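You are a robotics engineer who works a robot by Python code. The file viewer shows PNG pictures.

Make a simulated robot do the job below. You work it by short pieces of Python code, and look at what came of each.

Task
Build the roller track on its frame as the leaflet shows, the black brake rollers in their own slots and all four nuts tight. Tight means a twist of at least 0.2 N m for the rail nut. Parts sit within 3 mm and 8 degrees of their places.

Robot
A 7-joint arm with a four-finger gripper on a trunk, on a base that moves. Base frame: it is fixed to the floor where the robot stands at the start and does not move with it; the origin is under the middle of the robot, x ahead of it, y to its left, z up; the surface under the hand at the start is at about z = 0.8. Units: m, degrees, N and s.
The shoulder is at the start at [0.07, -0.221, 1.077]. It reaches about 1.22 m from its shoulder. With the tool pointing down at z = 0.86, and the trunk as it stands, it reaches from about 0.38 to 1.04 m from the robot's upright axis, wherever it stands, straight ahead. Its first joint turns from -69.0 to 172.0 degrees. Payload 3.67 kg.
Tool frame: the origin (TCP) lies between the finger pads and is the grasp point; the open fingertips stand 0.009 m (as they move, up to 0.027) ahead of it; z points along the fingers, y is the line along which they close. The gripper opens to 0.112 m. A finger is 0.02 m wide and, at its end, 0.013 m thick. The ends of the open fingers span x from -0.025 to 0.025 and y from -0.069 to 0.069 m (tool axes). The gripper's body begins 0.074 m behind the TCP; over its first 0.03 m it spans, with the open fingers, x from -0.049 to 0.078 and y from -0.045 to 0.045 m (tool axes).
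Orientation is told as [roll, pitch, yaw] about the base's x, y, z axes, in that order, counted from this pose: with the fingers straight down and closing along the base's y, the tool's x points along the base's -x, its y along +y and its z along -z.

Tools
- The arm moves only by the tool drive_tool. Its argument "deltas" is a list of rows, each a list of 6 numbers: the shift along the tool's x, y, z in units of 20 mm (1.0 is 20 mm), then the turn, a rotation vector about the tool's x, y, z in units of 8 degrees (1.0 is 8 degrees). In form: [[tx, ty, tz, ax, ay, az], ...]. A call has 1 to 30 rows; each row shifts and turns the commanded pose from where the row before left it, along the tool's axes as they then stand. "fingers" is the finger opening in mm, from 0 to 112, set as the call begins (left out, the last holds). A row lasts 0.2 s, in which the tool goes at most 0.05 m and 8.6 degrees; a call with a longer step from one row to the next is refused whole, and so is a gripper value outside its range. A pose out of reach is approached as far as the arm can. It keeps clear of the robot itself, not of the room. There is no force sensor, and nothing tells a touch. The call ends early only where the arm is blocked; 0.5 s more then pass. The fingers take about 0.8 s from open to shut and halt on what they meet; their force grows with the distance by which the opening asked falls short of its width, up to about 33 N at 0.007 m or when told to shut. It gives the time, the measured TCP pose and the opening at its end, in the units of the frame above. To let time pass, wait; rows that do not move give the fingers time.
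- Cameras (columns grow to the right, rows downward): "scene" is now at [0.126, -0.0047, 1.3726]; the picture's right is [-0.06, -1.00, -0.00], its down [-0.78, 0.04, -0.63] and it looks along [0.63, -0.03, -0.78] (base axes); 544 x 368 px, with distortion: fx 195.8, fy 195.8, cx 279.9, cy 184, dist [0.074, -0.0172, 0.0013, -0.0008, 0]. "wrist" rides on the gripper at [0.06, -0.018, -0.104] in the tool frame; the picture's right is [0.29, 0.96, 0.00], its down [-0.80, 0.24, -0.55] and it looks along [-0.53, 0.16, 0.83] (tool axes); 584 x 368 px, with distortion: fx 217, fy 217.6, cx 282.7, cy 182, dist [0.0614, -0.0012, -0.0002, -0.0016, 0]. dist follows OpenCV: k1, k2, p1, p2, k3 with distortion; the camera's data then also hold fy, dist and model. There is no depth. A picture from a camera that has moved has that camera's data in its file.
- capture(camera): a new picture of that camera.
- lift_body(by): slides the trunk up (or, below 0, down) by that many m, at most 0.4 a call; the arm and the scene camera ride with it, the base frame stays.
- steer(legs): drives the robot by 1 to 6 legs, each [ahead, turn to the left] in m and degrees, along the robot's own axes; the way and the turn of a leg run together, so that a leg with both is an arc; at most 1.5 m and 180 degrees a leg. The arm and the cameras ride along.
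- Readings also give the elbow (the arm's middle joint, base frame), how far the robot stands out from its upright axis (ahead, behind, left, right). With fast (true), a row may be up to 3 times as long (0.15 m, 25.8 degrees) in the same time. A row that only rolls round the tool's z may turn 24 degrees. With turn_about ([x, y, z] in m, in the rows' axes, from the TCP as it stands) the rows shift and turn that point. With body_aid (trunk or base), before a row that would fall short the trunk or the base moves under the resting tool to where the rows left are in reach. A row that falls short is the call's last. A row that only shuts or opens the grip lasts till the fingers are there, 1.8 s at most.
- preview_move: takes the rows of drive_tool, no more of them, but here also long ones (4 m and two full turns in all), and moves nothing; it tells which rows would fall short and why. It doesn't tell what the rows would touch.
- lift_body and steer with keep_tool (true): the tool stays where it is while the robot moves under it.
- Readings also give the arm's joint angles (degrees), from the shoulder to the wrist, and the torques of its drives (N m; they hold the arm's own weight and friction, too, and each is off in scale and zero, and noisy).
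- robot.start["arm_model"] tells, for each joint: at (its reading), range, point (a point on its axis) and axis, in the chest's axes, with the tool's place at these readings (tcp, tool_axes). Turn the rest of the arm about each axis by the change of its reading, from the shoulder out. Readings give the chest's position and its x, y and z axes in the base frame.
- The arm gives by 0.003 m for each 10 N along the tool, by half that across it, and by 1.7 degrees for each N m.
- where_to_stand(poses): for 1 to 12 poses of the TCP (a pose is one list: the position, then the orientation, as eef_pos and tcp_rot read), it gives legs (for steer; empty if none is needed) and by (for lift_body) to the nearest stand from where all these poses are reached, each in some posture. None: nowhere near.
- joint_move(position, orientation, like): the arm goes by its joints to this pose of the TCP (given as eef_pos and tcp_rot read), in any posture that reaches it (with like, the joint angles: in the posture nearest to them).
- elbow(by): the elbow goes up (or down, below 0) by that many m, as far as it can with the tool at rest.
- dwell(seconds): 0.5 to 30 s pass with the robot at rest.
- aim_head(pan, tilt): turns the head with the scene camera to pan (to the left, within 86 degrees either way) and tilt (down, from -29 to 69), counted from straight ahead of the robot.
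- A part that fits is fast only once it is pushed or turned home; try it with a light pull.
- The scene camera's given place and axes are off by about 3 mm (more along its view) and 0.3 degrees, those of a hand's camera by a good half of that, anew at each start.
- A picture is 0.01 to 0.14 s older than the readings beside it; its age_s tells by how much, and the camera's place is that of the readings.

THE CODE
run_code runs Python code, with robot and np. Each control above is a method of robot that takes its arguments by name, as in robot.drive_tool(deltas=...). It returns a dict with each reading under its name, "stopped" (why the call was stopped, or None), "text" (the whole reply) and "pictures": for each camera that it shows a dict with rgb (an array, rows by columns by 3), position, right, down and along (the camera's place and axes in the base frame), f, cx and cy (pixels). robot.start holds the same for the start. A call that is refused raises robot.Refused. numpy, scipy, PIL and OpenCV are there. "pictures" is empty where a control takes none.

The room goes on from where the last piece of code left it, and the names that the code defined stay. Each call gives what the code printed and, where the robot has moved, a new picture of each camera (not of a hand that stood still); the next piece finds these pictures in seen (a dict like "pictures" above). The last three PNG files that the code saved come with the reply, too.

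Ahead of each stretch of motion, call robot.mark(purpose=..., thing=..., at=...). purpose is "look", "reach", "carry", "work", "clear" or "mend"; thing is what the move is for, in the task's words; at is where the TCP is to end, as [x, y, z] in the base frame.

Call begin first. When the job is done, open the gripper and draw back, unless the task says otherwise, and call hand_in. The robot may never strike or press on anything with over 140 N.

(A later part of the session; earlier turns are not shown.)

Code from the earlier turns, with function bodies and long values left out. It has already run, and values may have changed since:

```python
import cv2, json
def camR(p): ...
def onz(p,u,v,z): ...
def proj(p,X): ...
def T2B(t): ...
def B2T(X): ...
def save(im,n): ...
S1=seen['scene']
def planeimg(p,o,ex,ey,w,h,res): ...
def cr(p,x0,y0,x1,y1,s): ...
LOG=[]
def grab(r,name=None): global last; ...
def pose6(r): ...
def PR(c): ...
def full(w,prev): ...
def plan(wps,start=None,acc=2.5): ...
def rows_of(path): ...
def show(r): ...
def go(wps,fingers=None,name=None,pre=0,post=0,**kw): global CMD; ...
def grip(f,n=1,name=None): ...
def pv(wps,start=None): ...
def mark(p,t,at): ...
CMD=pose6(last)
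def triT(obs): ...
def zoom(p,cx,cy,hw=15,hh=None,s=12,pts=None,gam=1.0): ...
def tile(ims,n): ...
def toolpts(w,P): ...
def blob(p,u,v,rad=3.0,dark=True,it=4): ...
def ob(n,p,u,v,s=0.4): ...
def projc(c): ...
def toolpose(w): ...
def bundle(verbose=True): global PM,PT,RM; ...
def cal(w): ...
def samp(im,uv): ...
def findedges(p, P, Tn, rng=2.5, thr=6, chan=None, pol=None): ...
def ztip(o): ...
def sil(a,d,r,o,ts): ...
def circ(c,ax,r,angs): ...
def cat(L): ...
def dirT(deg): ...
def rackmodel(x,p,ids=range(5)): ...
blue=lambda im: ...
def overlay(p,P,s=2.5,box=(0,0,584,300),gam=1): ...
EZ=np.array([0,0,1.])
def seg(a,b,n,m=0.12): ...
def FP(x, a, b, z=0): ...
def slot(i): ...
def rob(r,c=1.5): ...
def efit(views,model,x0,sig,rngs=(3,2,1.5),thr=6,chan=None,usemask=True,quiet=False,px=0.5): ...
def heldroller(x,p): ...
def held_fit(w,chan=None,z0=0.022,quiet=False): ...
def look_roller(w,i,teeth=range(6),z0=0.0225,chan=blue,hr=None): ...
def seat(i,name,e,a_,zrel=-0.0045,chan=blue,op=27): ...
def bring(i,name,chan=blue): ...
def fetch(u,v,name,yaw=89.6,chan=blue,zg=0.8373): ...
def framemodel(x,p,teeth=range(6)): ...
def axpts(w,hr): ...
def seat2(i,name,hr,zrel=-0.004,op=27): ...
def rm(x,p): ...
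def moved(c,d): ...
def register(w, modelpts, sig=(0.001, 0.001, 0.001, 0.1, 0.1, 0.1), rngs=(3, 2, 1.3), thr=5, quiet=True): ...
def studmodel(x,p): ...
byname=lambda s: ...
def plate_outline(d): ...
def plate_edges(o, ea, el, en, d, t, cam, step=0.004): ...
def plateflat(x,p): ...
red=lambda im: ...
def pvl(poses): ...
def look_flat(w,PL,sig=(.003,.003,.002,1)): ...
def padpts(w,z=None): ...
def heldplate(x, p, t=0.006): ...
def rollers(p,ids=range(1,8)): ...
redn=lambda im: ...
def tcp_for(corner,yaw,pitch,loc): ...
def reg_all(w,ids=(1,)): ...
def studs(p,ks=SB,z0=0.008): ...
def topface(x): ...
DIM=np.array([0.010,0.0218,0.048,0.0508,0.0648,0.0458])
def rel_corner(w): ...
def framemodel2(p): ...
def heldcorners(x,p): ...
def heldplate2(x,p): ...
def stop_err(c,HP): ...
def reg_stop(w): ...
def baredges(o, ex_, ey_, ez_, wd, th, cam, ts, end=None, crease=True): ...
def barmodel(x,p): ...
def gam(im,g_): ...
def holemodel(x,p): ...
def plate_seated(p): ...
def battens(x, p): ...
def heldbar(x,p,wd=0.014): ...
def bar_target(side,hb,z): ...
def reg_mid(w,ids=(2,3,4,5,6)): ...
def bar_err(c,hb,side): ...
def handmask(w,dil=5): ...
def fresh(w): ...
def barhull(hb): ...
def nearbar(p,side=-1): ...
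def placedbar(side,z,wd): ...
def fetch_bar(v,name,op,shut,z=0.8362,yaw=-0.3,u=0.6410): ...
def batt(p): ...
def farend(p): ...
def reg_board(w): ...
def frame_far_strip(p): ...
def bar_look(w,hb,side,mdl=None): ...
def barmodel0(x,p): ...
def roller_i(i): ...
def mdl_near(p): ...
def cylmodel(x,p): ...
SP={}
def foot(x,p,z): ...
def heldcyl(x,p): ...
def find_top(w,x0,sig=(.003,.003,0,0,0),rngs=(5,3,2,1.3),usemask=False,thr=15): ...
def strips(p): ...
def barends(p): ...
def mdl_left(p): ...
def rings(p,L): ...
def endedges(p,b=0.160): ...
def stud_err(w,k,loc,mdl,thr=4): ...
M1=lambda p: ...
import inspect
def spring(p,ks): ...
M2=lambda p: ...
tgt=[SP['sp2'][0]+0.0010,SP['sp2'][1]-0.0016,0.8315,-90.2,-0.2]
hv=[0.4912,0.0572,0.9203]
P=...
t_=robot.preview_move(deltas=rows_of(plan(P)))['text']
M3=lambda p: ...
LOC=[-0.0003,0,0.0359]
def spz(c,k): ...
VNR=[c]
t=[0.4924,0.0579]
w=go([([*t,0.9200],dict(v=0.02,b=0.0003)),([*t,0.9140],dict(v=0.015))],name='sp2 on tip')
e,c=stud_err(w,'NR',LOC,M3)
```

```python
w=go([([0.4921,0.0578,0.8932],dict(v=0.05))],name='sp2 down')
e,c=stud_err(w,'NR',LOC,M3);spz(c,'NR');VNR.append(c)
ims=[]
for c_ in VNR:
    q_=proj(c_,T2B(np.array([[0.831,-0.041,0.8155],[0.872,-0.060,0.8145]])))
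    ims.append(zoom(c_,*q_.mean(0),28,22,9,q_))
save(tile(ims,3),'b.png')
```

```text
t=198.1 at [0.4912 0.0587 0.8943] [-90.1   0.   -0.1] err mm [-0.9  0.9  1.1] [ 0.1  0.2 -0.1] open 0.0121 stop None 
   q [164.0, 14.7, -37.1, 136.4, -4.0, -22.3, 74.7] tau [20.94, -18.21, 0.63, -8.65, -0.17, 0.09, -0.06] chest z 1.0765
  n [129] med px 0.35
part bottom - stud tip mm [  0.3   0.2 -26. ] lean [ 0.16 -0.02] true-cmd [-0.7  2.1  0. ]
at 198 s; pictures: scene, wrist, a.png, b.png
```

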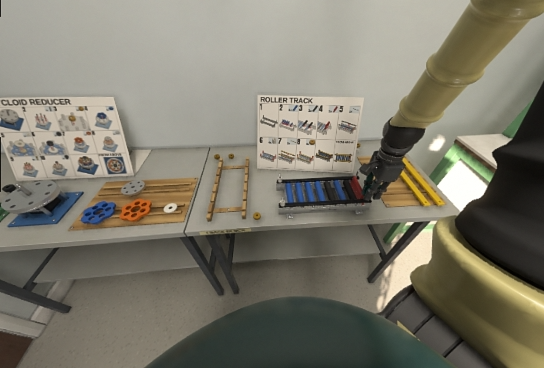

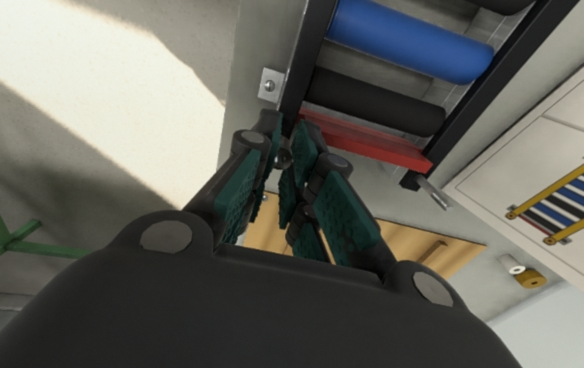

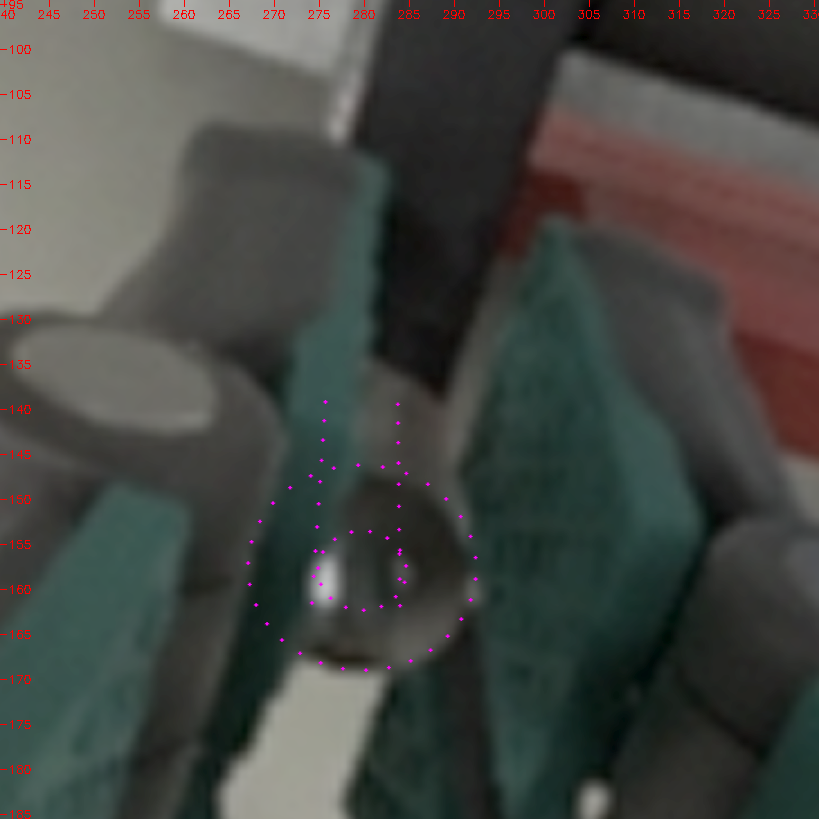

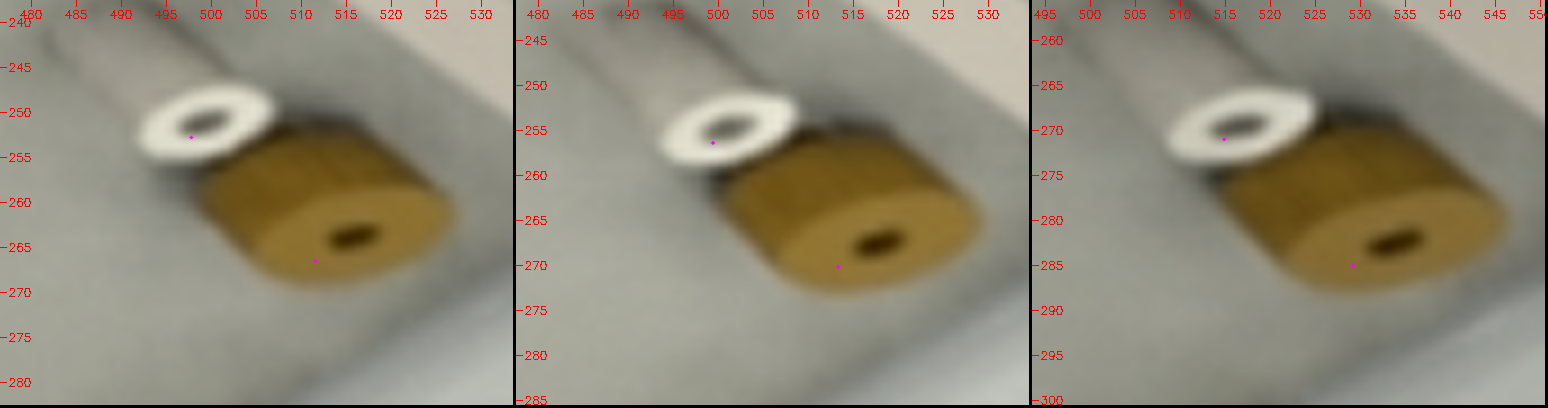

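```python
pts=[(499.3,251.2),(501.2,254.8),(516.6,269.7)];ptn=[(515.8,263.8),(517.9,267.5),(533.9,282.6)]
for c_,a,b in zip(VNR,pts,ptn): print(np.round(B2T(onz(c_,*a,0.8155)),4) if onz.__code__.co_argcount==4 else np.round(B2T(onz(c_,a,0.8155)),4), np.round(B2T(onz(c_,*b,0.8145)),4) if onz.__code__.co_argcount==4 else np.round(B2T(onz(c_,b,0.8145)),4))
Q=T2B(np.array([[0.831,-0.036,0.8155],[0.872,-0.050,0.8145]]));ims=[];cand=[]
for i,l in enumerate(LOG):
    c_=cal(l);cc=(Q-c_['position'])@camR(c_)
    if (cc[:,2]<0.02).any() or (np.hypot(cc[:,0],cc[:,1])>1.9*cc[:,2]).any(): continue
    q_=proj(c_,Q)
    if (q_[:,0]>5).all() and (q_[:,0]<579).all() and (q_[:,1]>5).all() and (q_[:,1]<363).all() and handmask(l)[int(q_[0,1]),int(q_[0,0])]==0:
        print(i,l['name'],np.round(B2T(c_['position']),3),np.round(q_[0]));cand.append(i)
s=robot.capture(camera='scene')['pictures']['scene']
```

```text
[ 0.8303 -0.0378  0.8155] [ 0.8722 -0.0533  0.8145]
[ 0.8306 -0.0377  0.8155] [ 0.8726 -0.0533  0.8145]
[ 0.8308 -0.0383  0.8155] [ 0.8727 -0.0538  0.8145]
25 hover fourth blue roller [0.489 0.197 0.98 ] [ 10. 290.]
102 hover sp2 [0.474 0.121 1.026] [499. 251.]
103 sp2 on tip [0.475 0.121 1.02 ] [501. 254.]
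104 sp2 down [0.475 0.121 0.999] [517. 268.]
at 198 s; pictures: none, as the robot has not moved
```

```python
print(json.dumps(robot.start['arm_model'])[:1800])
c=VNR[-1]
ax=np.array([c['tcp']+c['R']@[0,0,-d] for d in np.arange(0,0.32,0.02)])
Ps=[ax]
for d,r_ in((0.16,0.04),(0.2,0.045),(0.24,0.047)):
    Ps.append(circ(c['tcp']+c['R']@[0,0,-d],EZ,r_,np.arange(0,360,15))[0])
Ps.append(T2B(np.array([[0.825,0.01,1.07],[0.685,0.035,0.798]])))
save(overlay(s,np.vstack(Ps),7,(320,70,480,215),0.7),'a.png')
print([ (k_,np.round(B2T(globals()[k_]['position']),3)) for k_ in ['S0','S1','S2','Sx','S2c','s'] if isinstance(globals()[k_],dict) and 'position' in globals()[k_]])
```

```text
{"at": [169.5, 8.35, -16.25, 116.69, -6.38, -51.0, -13.56], "range": [[-66.0, 170.0], [-23.0, 147.0], [-147.0, 147.0], [2.0, 144.0], [-164.0, 164.0], [-115.0, 115.0], [-172.0, 172.0]], "point": [[0.0699, -0.1358, 0.0001], [0.0699, -0.2211, 0.0002], [0.098, -0.2437, 0.152], [0.1978, -0.3065, 0.4983], [0.3351, -0.3438, 0.4299], [0.5819, -0.4033, 0.2247], [0.5819, -0.4033, 0.1697]], "axis": [[0.0, -1.0, 0.0004], [0.9833, -0.0001, -0.182], [0.1801, -0.1448, 0.9729], [0.3005, 0.9499, 0.0858], [0.7559, -0.1823, -0.6288], [-0.234, -0.9722, 0.0006], [0.0005, -0.0008, -1.0]], "slides": [false, false, false, false, false, false, false], "tcp": [0.582, -0.4035, 0.0032], "tool_axes": [[-1.0, -0.0005, -0.0005], [-0.0005, 1.0, -0.0008], [0.0005, -0.0008, -1.0]]}
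[('S0', array([0.122, 0.032, 1.373])), ('S1', array([0.064, 0.084, 1.368])), ('S2', array([0.064, 0.399, 1.381])), ('Sx', array([0.064, 0.399, 1.381])), ('s', array([0.064, 0.399, 1.381]))]
at 198 s; pictures: a.png
```

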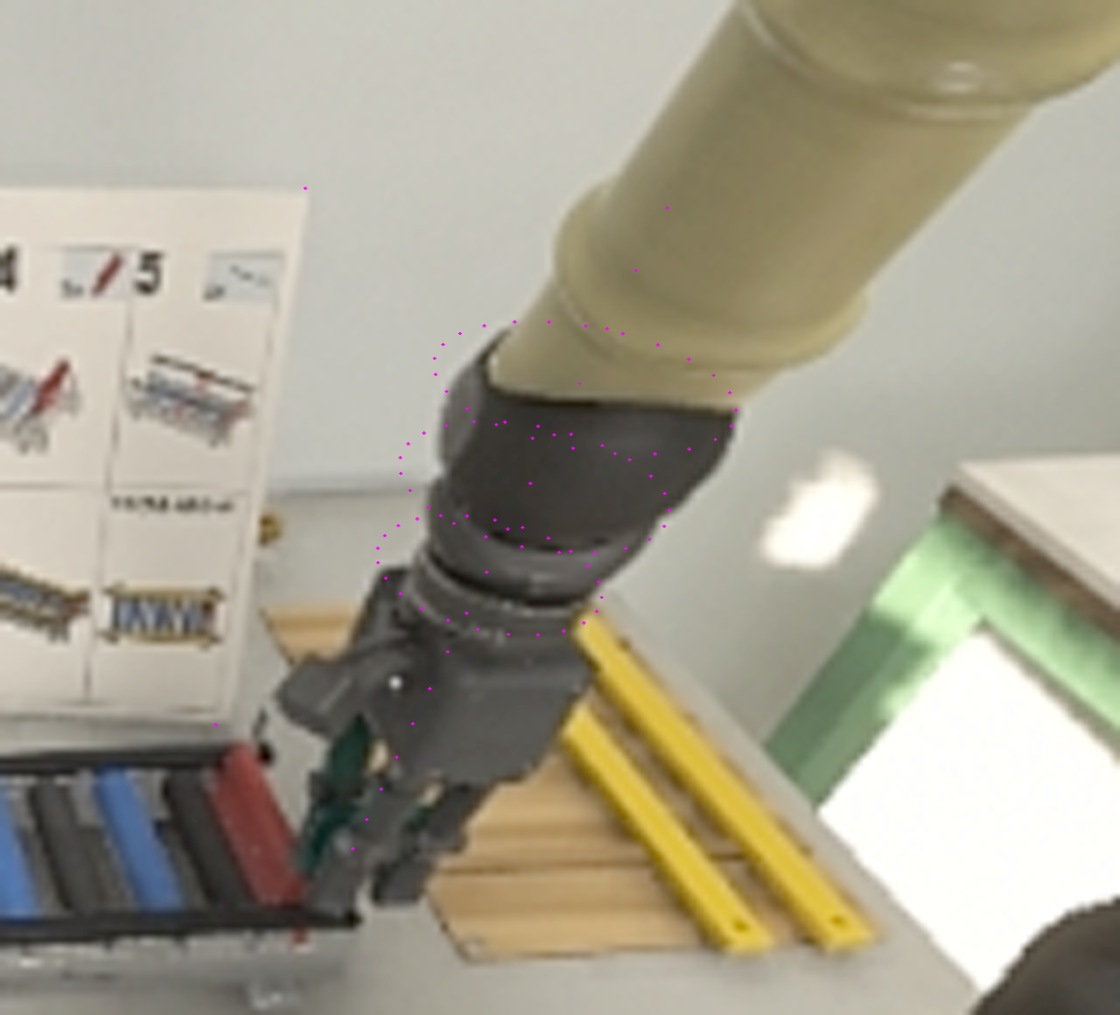

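```python
def leafpts(x):
    br=T2B((x[0],x[1],x[2]));e1=dirT(90+x[3]);nb=dirT(x[3]);up=nb*np.sin(np.radians(x[4]))+EZ*np.cos(np.radians(x[4]))
    return br,br+e1*x[5],br+e1*x[5]+up*x[6],br+up*x[6]
def leafmodel(x,p):
    a,b,c_,d_=leafpts(x);return cat([seg(a,b,50,0.01),seg(b,c_,50,0.01),seg(d_,a,50,0.01),seg(c_,d_,30,0.01)])
x0=np.array([0.685,0.035,0.800,-8.2,27.2,0.421,0.305])
idx={l['name']:i for i,l in enumerate(LOG)}
VL=[VNR[0],VNR[2],cal(LOG[idx['hover sp1']]),cal(LOG[idx['at sp1']]),cal(LOG[idx['hover sp3b']])]
def vis(c_,P):
    cc=(P-c_['position'])@camR(c_);return (cc[:,2]>0.02)&(np.hypot(cc[:,0],cc[:,1])<1.7*cc[:,2])
save(tile([overlay(c_,leafmodel(x0,c_)[0][vis(c_,leafmodel(x0,c_)[0])],1.4,(0,0,584,368)) for c_ in VL[:4]],2),'a.png')
```

```text
at 198 s; pictures: a.png
```

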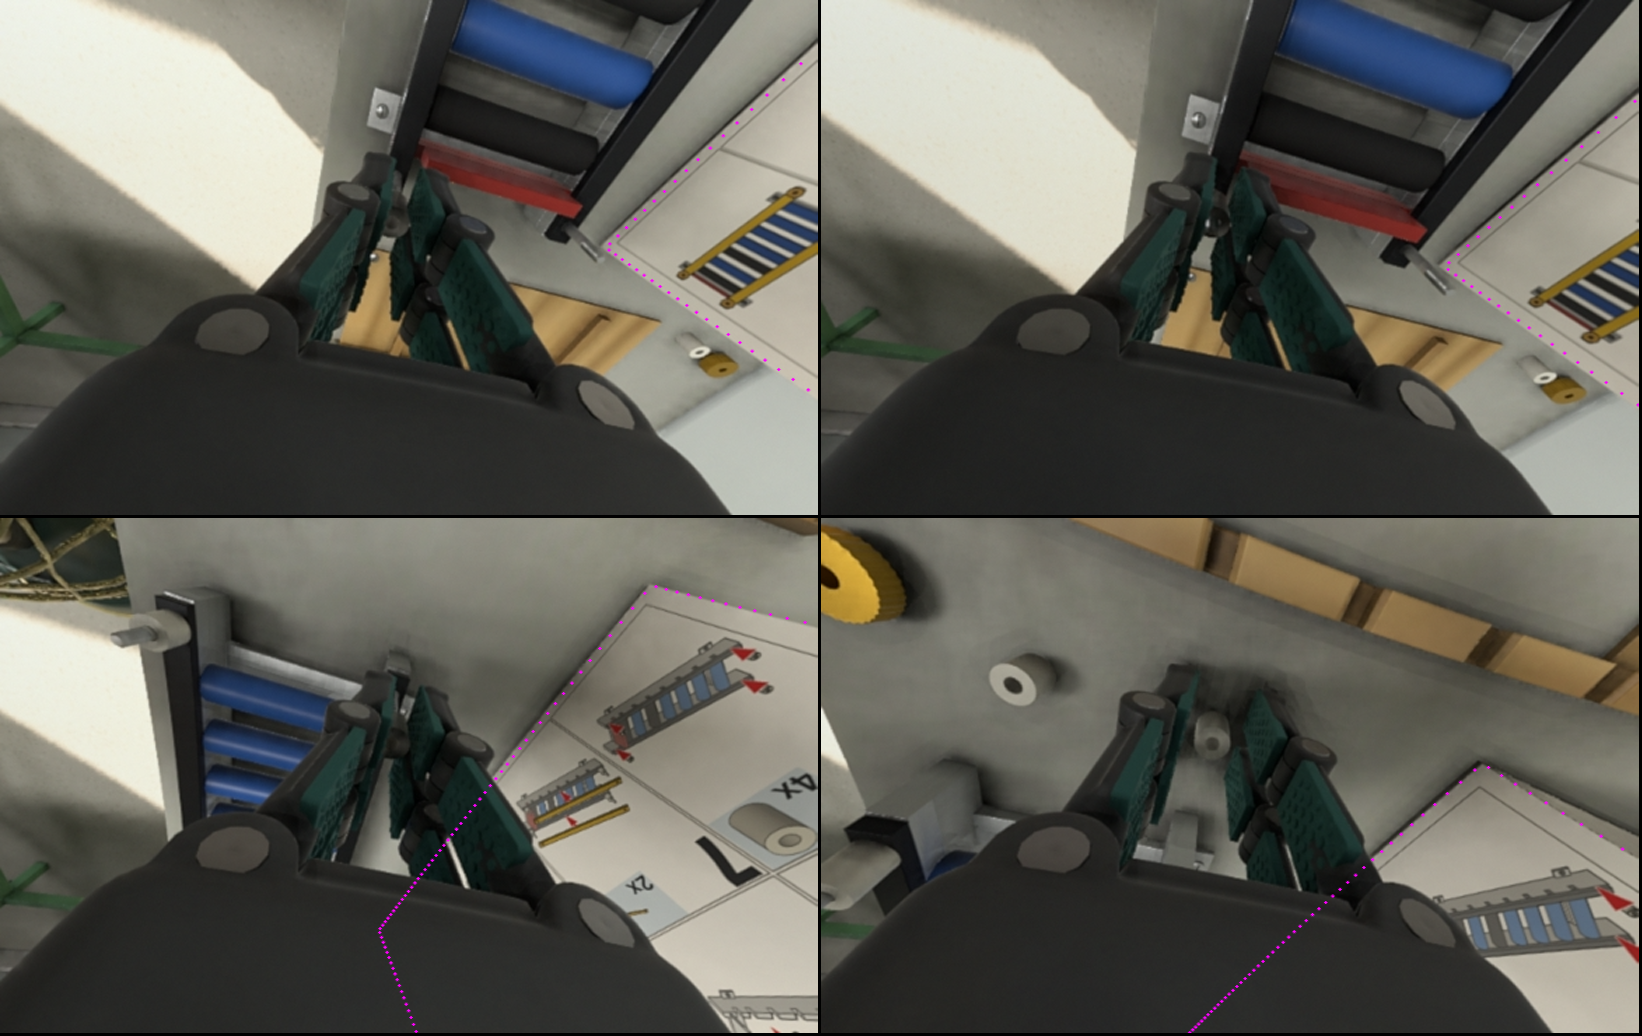

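```python
VM={id(c_):vis(c_,leafmodel(x0,c_)[0]) for c_ in VL}
def lm(x,p):
    P,T_=leafmodel(x,p);m=VM[id(p)];return P[m],T_[m]
xl,sd=efit(VL,lm,x0,[.005,.005,.001,1,2,.005,0],rngs=(6,3,2),thr=5)
print(xl,sd);LEAF=xl
print(np.round(B2T(np.array(leafpts(xl))),4))
print(proj(s,np.array(leafpts(xl))),proj(S1,np.array(leafpts(xl))))
def hullpts(pose,op=0.026):
    p,R=PR(np.array(full(pose,CMD),float));P=[]
    for z in(-0.074,-0.09,-0.104,-0.12,-0.14):
        for x in np.linspace(-0.049,0.078,6):
            for y in(-0.045,0.045): P.append([x,y,z])
    for z in(-0.085,-0.11,-0.135):
        for x in(0.06,0.08,0.10):
            for y in(-0.05,0.02): P.append([x,y,z])
    for z in np.arange(-0.15,-0.25,-0.01):
        for a in np.radians(np.arange(0,360,15)): P.append([0.042*np.cos(a),0.042*np.sin(a),z])
    return p+np.array(P)@R.T
def leafdist(P,x=None):
    a,b,c_,d_=leafpts(LEAF if x is None else x);e1=(b-a);L1=np.linalg.norm(e1);e1/=L1;e2=d_-a;L2=np.linalg.norm(e2);e2/=L2
    s1=np.clip((P-a)@e1,0,L1);s2=np.clip((P-a)@e2,0,L2);return np.linalg.norm(P-(a+np.outer(s1,e1)+np.outer(s2,e2)),axis=1)
for pose in ([0.8305,-0.038,0.833,0,0,0],[0.8305,-0.038,0.833,-5,0,0],[0.8305,-0.038,0.833,-5,0,3],[0.8305,-0.038,0.833,-5,0,-3],[0.8305,-0.038,0.86,-5,0,0],[0.78,-0.038,0.86,-5,0,0],[0.8725,-0.0535,0.833,0,0,0]):
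    H=hullpts(pose);d=leafdist(H);print(pose,np.round(d.min(),4),np.round(B2T(H[d.argmin()]),3),'max u',np.round(B2T(H)[:,0].max(),3))
```

```text
n [37, 32, 27, 14, 21] med px 0.17
[ 0.6782  0.035   0.802  -8.8402 30.5265  0.4218  0.305 ] [0.0004 0.0002 0.0003 0.0354 0.5052 0.0002 0.    ]
[[0.6782 0.035  0.802 ]
 [0.743  0.4519 0.802 ]
 [0.8961 0.4281 1.0648]
 [0.8313 0.0112 1.0648]]
[[351.0594 173.3826]
 [255.5712 169.0562]
 [255.5293  94.9262]
 [361.7933  97.1492]] [[528.8165 286.9821]
 [435.2204 159.0116]
 [561.8116  86.8807]
 [658.6812 230.7712]]
[0.8305, -0.038, 0.833, 0, 0, 0] 0.0074 [0.83  0.004 1.063] max u 0.88
[0.8305, -0.038, 0.833, -5, 0, 0] 0.0081 [0.834 0.004 1.063] max u 0.883
[0.8305, -0.038, 0.833, -5, 0, 3] 0.0146 [0.756 0.008 0.939] max u 0.883
[0.8305, -0.038, 0.833, -5, 0, -3] 0.0007 [0.824 0.015 1.051] max u 0.884
[0.8305, -0.038, 0.86, -5, 0, 0] 0.0075 [0.782 0.011 0.98 ] max u 0.883
[0.78, -0.038, 0.86, -5, 0, 0] 0.0119 [0.782 0.007 0.98 ] max u 0.833
[0.8725, -0.0535, 0.833, 0, 0, 0] 0.0309 [ 0.795 -0.008  0.973] max u 0.922
at 198 s; pictures: none, as the robot has not moved
```

```python
SP['sp4']=np.array([0.8305,-0.038,0.8155,0.008,0.0031,0.018])
hv=[0.8315,-0.0405,0.857,-2,0,3]
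P=[([CMD[0],CMD[1],0.935],dict(v=0.15,b=0.015)),([0.60,-0.04,0.935,-40,0,0],dict(b=0.06)),([0.76,-0.055,0.885,-2,0,3],dict(b=0.05)),(hv,dict(v=0.12))]
pth=plan(P)
print(np.round([leafdist(hullpts(p_)).min() for p_ in pth],3))
t_=robot.preview_move(deltas=rows_of(pth))['text'];print(t_);assert 'every row' in t_,t_
assert min(leafdist(hullpts(p_)).min() for p_ in pth)>0.012
mark("clear","third white spacer",CMD)
w=grip(26,name='sp2 open')
v=fresh(w);save(zoom(v,285,140,45,45,9,gam=0.7),'b.png')
mark("reach","fourth white spacer",(0.8315,-0.039,0.832))
w=go(P,name='above sp4')
c=cal(fresh(w));x0=c['R'].T@(T2B(SP['sp4'][:3])-c['tcp']);print(x0)
x=find_top(w,[*x0,0.008,0.0031])
```

```text
[0.205 0.211 0.223 0.207 0.189 0.173 0.158 0.145 0.13  0.109 0.083 0.058 0.041 0.034 0.029 0.025 0.021 0.019]
every row is in reach
t=198.7 at [0.4912 0.0583 0.8946] [-90.1   0.   -0.1] err mm [-0.9  0.5  1.4] [ 0.1  0.2 -0.1] open 0.0259 stop None 
   q [163.9, 14.7, -37.2, 136.4, -4.0, -22.3, 74.7] tau [20.03, -17.15, 1.28, -8.26, -0.07, -0.25, -0.03] chest z 1.0766
t=203.1 at [ 0.8316 -0.0415  0.8582] [-2.1  0.1  3.1] err mm [ 0.1 -1.   1.2] [-0.1  0.1  0.1] open 0.0259 stop None 
   q [143.1, 40.9, -15.3, 83.5, -23.1, -49.9, -1.0] tau [32.41, -27.8, 7.75, -10.98, 0.0, -0.26, -0.13] chest z 1.077
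[0.0004 0.0005 0.0429]
  n [39] med px 0.09
in tool [-0.      0.002   0.0429  0.008   0.0031] [0.0001 0.0001 0.    ]
at 203 s; pictures: scene, wrist, b.png, a.png
```

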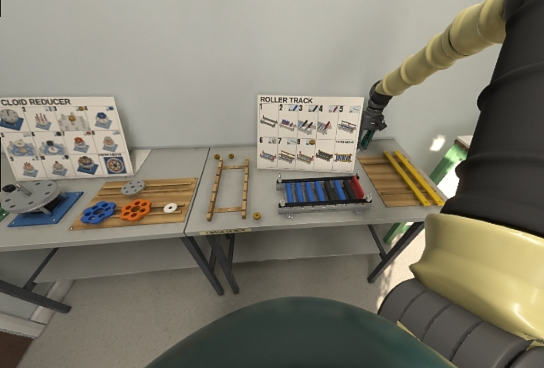

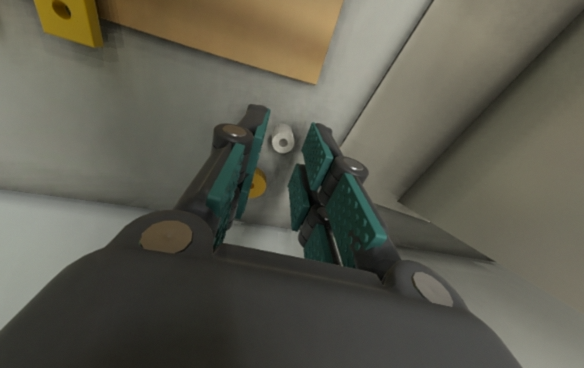

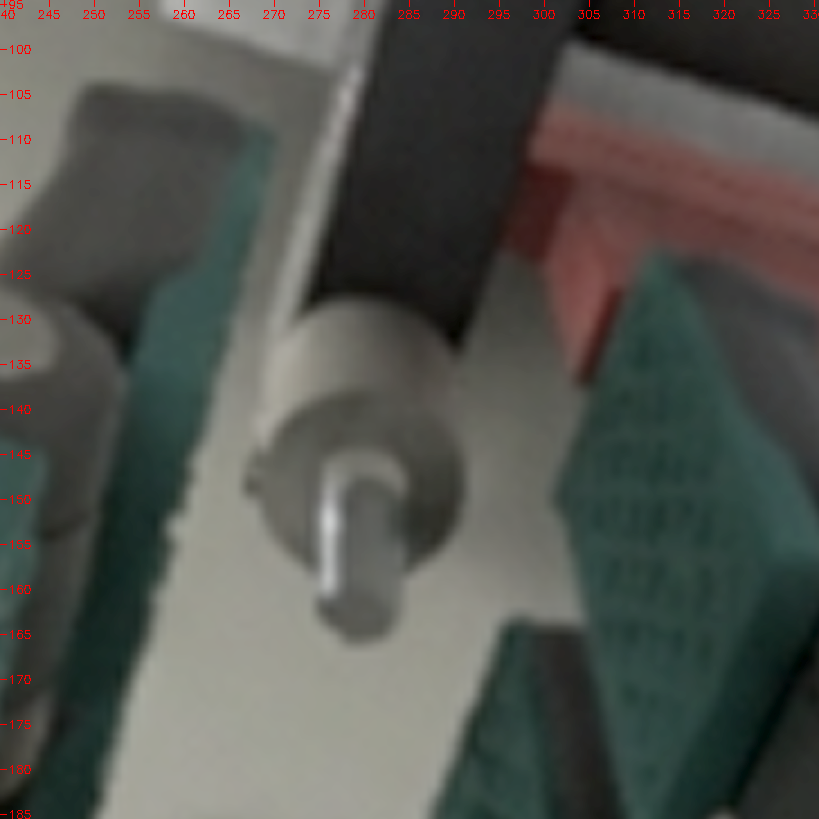

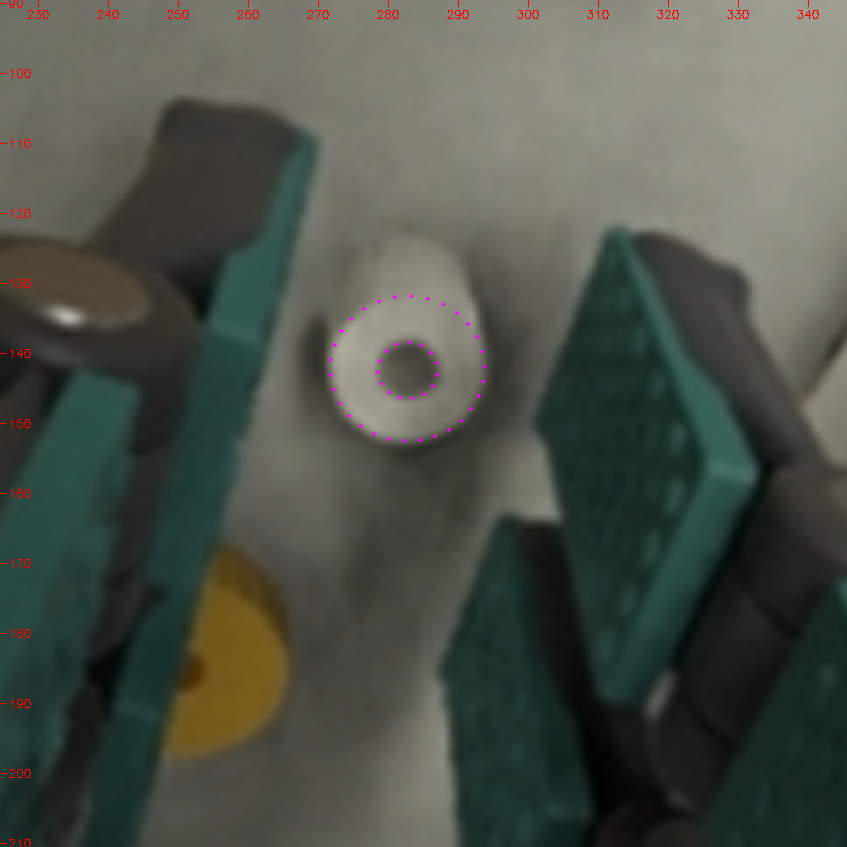

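```python
pn=onz(c,251.0,185.6,0.8145) if onz.__code__.co_argcount==4 else onz(c,(251.0,185.6),0.8145)
print('nut T',B2T(pn),'in tool',c['R'].T@(pn-c['tcp']))
VSP4=c
d=B2T(c['R']@np.array([x[0]+0.0003,x[1]-0.0003,x[2]-0.0175]))
tgt=CMD.copy();tgt[:3]+=d;print(tgt,leafdist(hullpts(tgt)).min())
assert (c['R'].T@(pn-c['tcp']))[0]<-0.040
w=go([(list(tgt),dict(v=0.05))],name='at sp4')
x=find_top(w,[0,0,0.0175,0.008,0.0031])
```

```text
nut T [ 0.8745 -0.0522  0.8145] in tool [-0.044  -0.0121  0.0431]
[ 0.8313 -0.0375  0.8318 -2.      0.      3.    ] 0.017444876593089312
t=204.9 at [ 0.8301 -0.0362  0.8325] [-2.1  0.1  3.1] err mm [-1.2  1.3  0.7] [-0.1  0.1  0.1] open 0.0259 stop None 
   q [140.9, 41.3, -14.6, 83.7, -22.9, -47.9, -1.0] tau [32.09, -27.6, 7.42, -11.23, 0.01, -0.35, -0.11] chest z 1.077
  n [43] med px 0.16
in tool [-0.0008 -0.0003  0.0175  0.008   0.0031] [0.0001 0.0001 0.    ]
at 205 s; pictures: scene, wrist, a.png
```

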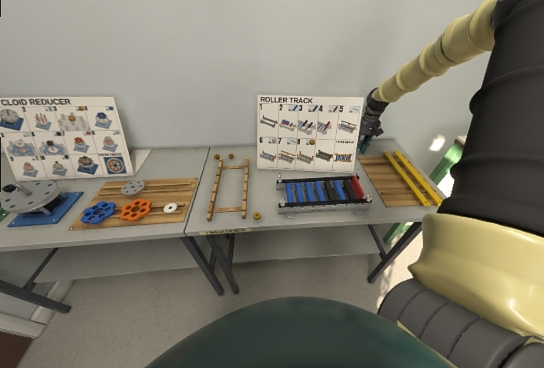

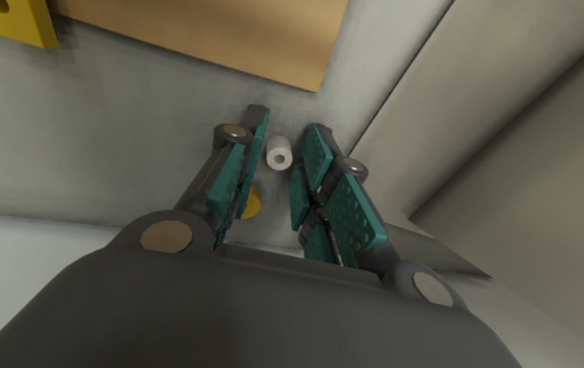

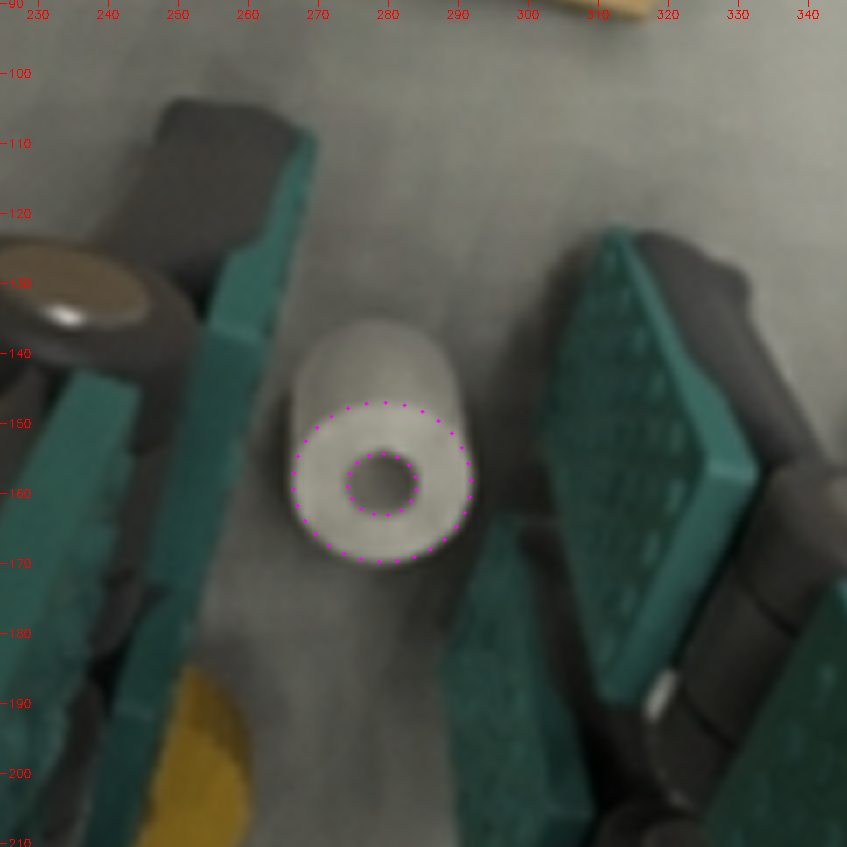

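```python
VSP4b=cal(fresh(w))
w=grip(3,name='grip sp4')
assert 0.010<w['opening']<0.014
v=fresh(w);z1=zoom(v,285,150,35,35,9,gam=0.7)
hv=[0.6103,0.0589,0.9210,0,0,0]
mark("carry","fourth white spacer",(hv[0],hv[1],0.893))
P=[([CMD[0],CMD[1]-0.001,0.85],dict(v=0.1,b=0.004)),([0.80,-0.052,0.885,-2,0,3],dict(b=0.03)),([0.66,-0.02,0.936,0,0,0],dict(b=0.06)),([hv[0],hv[1],0.934],dict(v=0.2,b=0.01)),(hv,dict(v=0.04))]
pth=plan(P);dd=[leafdist(hullpts(p_)).min() for p_ in pth];print(np.round(dd,3));assert min(dd)>0.012
t_=robot.preview_move(deltas=rows_of(pth))['text'];assert 'every row' in t_,t_
w=go(P,name='hover sp4')
def visf(m):
    def f(p):
        P,T_=m(p)[:2];k_=vis(p,P);return P[k_],T_[k_]
    return f
M4=visf(lambda p:cat([strips(p),rollers(p,(3,4,5,6,7)),studs(p,['FR'],0.012),plate_seated(p)]))
e,c=stud_err(w,'FR',LOC,M4)
save(overlay(c,M4(c)[0],2.5,gam=0.7),'b.png');spz(c,'FR')
save(tile([z1,zoom(c,285,150,35,35,9,gam=0.7)],2),'c.png')
```

```text
t=205.5 at [ 0.8304 -0.0362  0.8327] [-2.1  0.1  3.1] err mm [-0.9  1.2  0.9] [-0.1  0.1  0.1] open 0.0108 stop None 
   q [140.9, 41.3, -14.5, 83.7, -22.9, -48.0, -1.0] tau [31.73, -26.71, 7.47, -11.03, -0.02, -0.38, -0.14] chest z 1.077
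[0.017 0.018 0.022 0.025 0.015 0.034 0.072 0.102 0.115 0.117 0.114]
t=208.1 at [0.6101 0.0603 0.9236] [-0.2  0.2  0.3] err mm [-0.2  1.4  2.6] [-0.2  0.2  0.3] open 0.0108 stop None 
   q [164.9, 25.6, -26.9, 121.1, -25.2, -35.9, 7.6] tau [22.7, -22.75, 5.23, -9.65, -0.11, -0.19, -0.08] chest z 1.077
  n [214] med px 0.27
part bottom - stud tip mm [0.9 1.  2.2] lean [ 0.01 -0.29] true-cmd [-0.7  0.8  0.4]
at 208 s; pictures: scene, wrist, b.png, a.png, c.png
```

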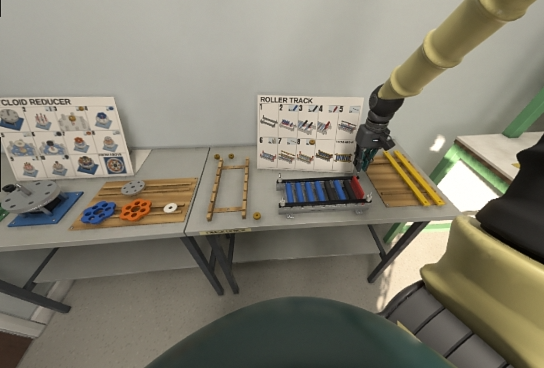

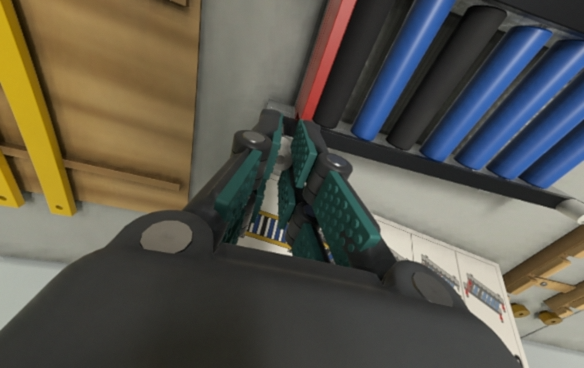

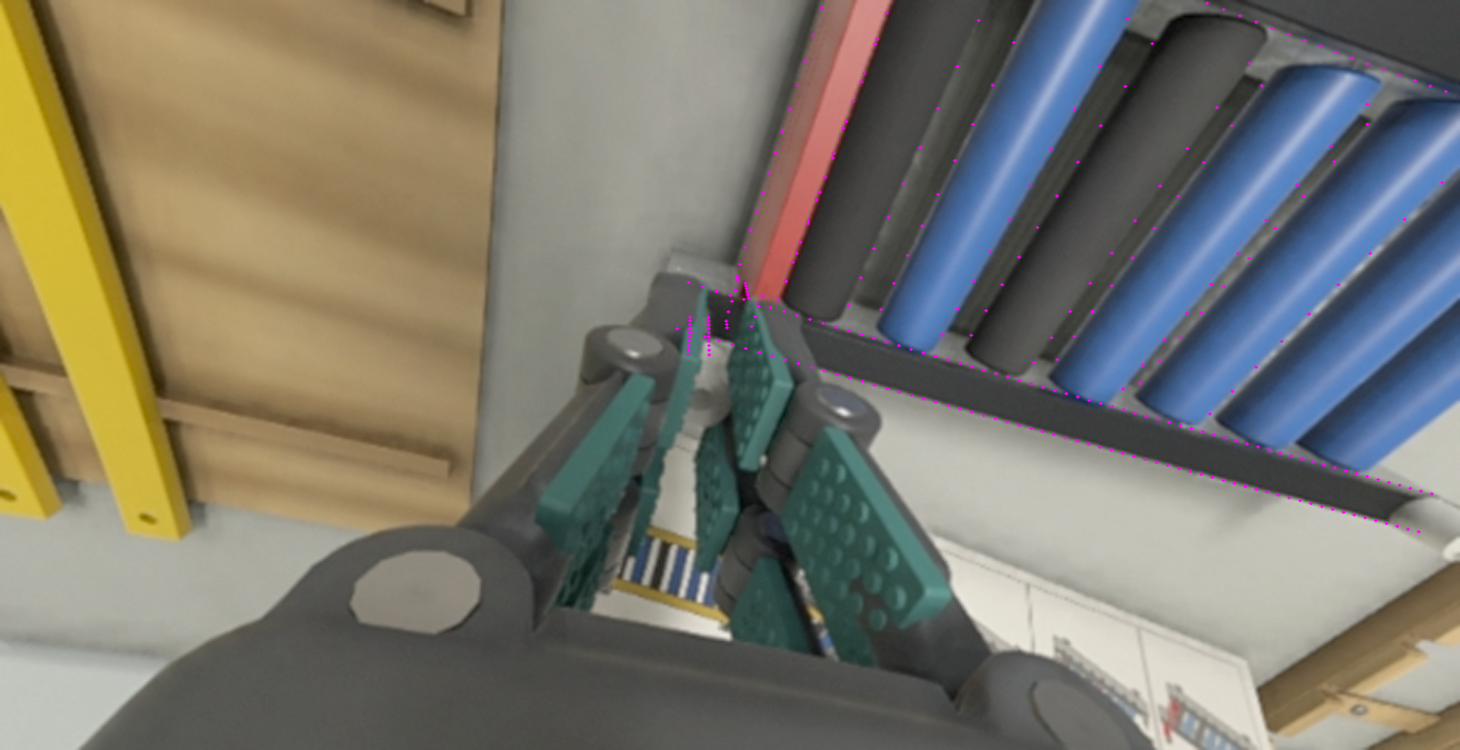

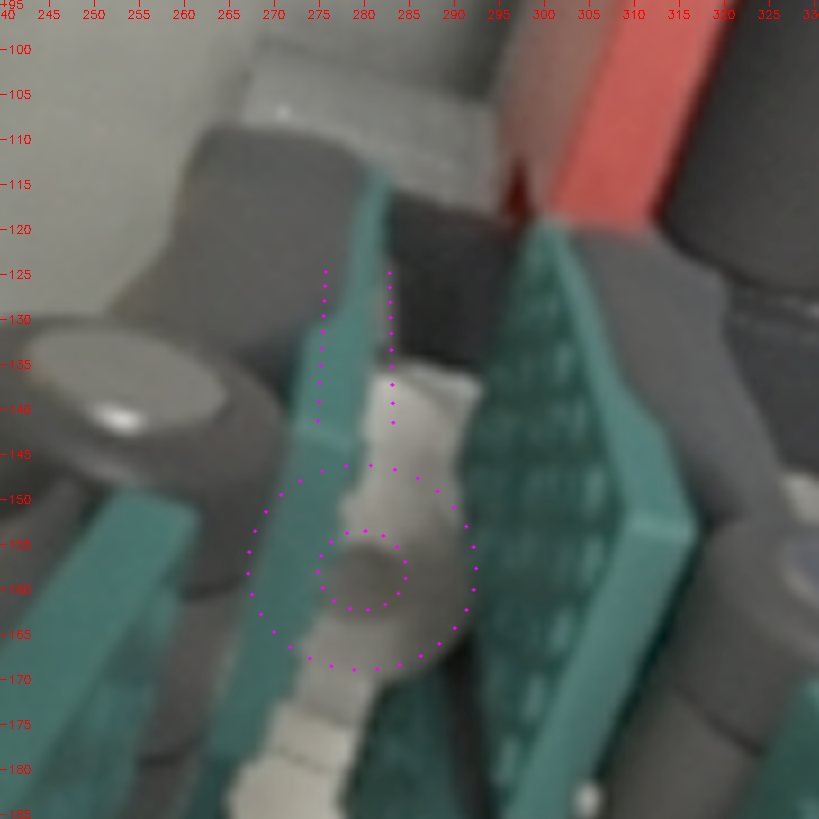

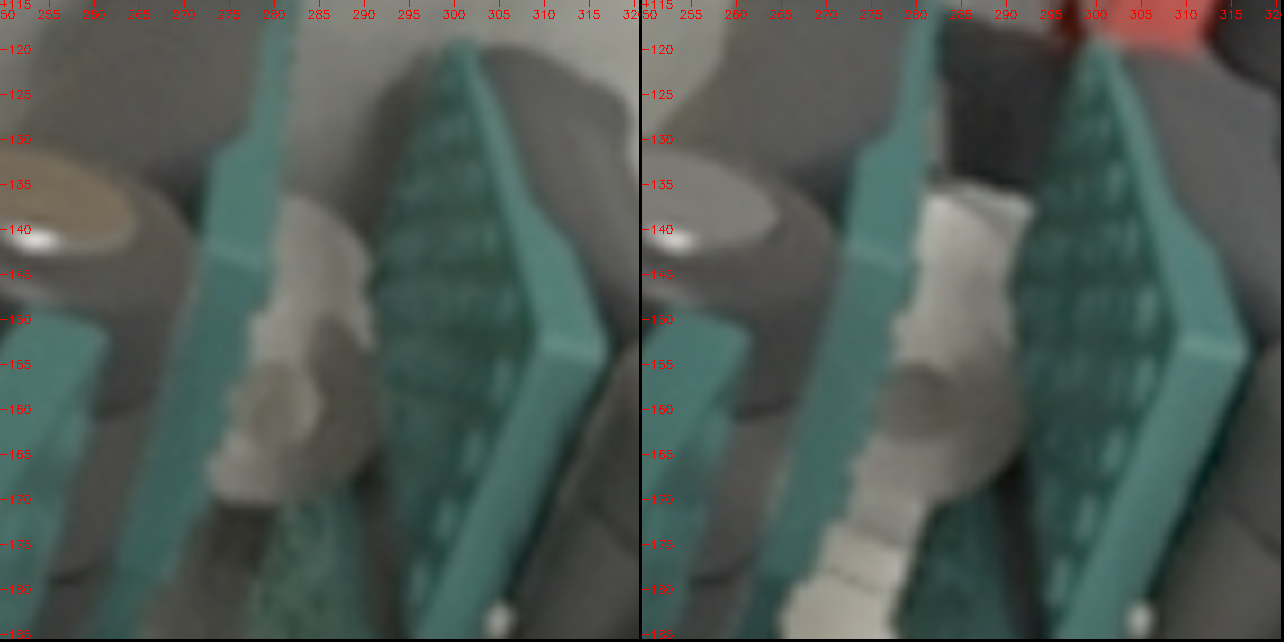

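```python
LOC=[-0.0004,0,0.0346];VFR=[c]
t=[0.6095,0.0581]
w=go([([*t,0.9195],dict(v=0.02,b=0.0003)),([*t,0.9130],dict(v=0.015))],name='sp4 on tip')
e,c=stud_err(w,'FR',LOC,M4);spz(c,'FR');VFR.append(c)
```

```text
t=209.1 at [0.6086 0.0601 0.9157] [-0.2  0.2  0.3] err mm [-0.9  2.   2.7] [-0.2  0.2  0.3] open 0.0108 stop None 
   q [164.2, 25.8, -27.0, 121.4, -25.3, -34.9, 7.6] tau [23.19, -22.77, 5.57, -9.74, -0.01, -0.32, -0.02] chest z 1.077
  n [198] med px 0.28
part bottom - stud tip mm [-0.2 -0.2 -4.2] lean [ 0.04 -0.17] true-cmd [-1.1  0.5  0.7]
at 209 s; pictures: scene, wrist, a.png
```

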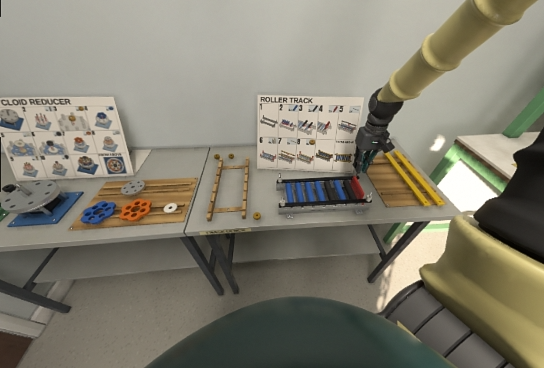

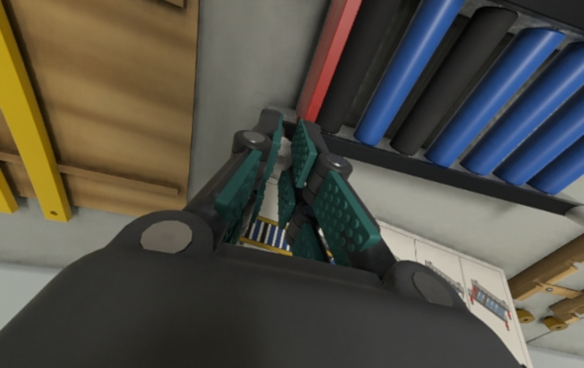

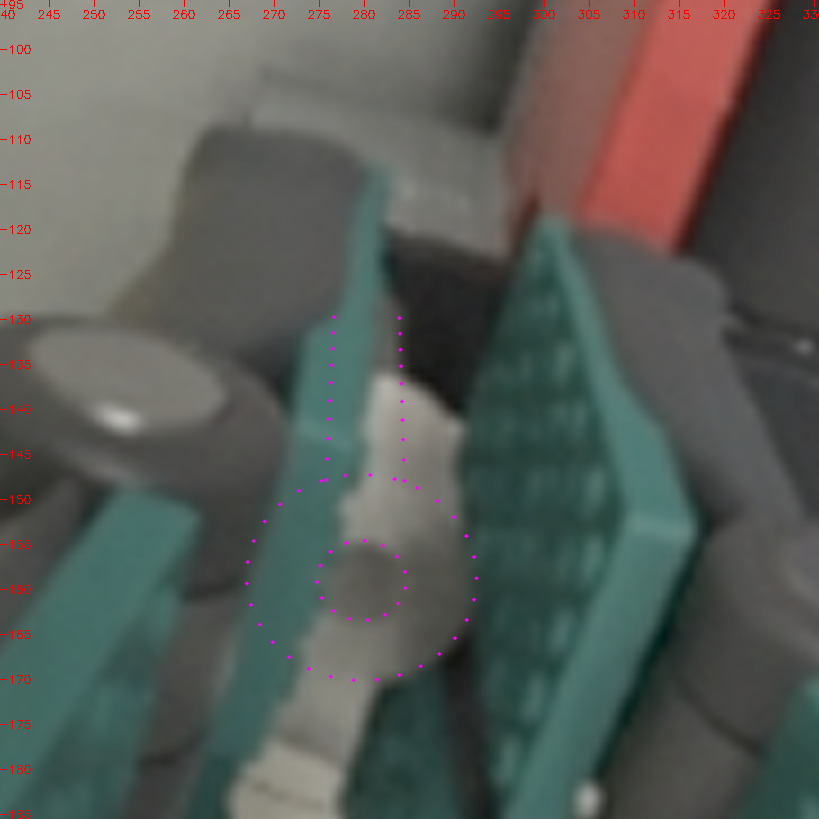

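```python
w=go([([0.6096,0.0581,0.8932],dict(v=0.05))],name='sp4 down')
e,c=stud_err(w,'FR',LOC,M4);VFR.append(c)
assert e[2]<-0.022 and np.hypot(*e[:2])<0.0012
mark("clear","fourth white spacer",CMD)
w=grip(30,name='sp4 open')
c,d=register(fresh(w),M4);VFR.append(c)
save(zoom(c,285,140,45,45,9,proj(c,spring(c,['FR'])[0]),gam=0.7),'a.png')
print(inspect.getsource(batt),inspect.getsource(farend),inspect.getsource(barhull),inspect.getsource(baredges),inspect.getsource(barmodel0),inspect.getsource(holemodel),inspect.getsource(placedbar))
for l in LOG: 
    if l['name'] and 'strip' in l['name']: print(l['name'],np.round(l['cmd'],4),np.round(B2T(l['tcp']),4),l['opening'])
```

```text
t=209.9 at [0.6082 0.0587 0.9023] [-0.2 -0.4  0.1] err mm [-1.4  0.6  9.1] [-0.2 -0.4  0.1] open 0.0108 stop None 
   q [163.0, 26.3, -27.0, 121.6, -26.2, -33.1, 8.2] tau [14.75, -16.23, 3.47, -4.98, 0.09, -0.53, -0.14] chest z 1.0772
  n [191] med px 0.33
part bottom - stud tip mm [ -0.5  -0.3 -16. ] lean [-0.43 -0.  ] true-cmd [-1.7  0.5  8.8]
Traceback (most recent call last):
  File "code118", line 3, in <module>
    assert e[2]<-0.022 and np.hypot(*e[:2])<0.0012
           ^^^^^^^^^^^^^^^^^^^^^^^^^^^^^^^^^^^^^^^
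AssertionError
at 210 s; pictures: scene, wrist
```

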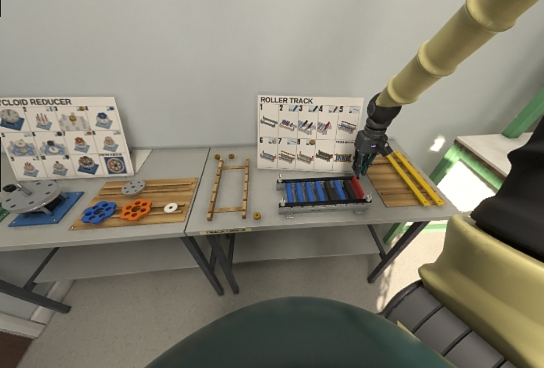

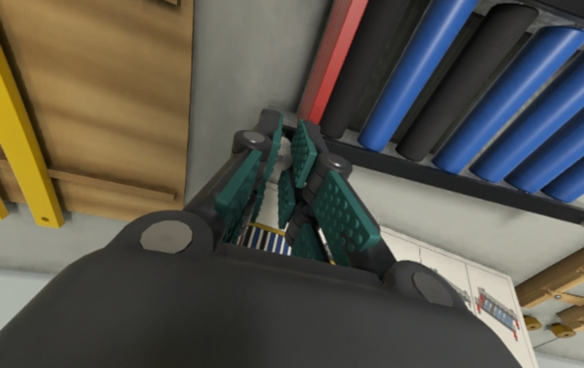

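```python
c=VFR[-1]
s=robot.capture(camera='scene')['pictures']['scene']
save(tile([zoom(VFR[1],290,140,40,40,8,proj(VFR[1],plate_seated(VFR[1])[0]),gam=0.7),zoom(c,290,140,40,40,8,proj(c,plate_seated(c)[0]),gam=0.7)],2),'a.png')
save(zoom(s,362,170,25,25,14,proj(s,plate_seated(s)[0]),gam=0.6),'b.png')
print(DIM,B2T(plate_seated(c)[0]).min(0),B2T(plate_seated(c)[0]).max(0))
```

```text
[0.01   0.0218 0.048  0.0508 0.0648 0.0458] [0.4853 0.0711 0.8148] [0.6149 0.0796 0.8628]
at 210 s; pictures: a.png, b.png
```

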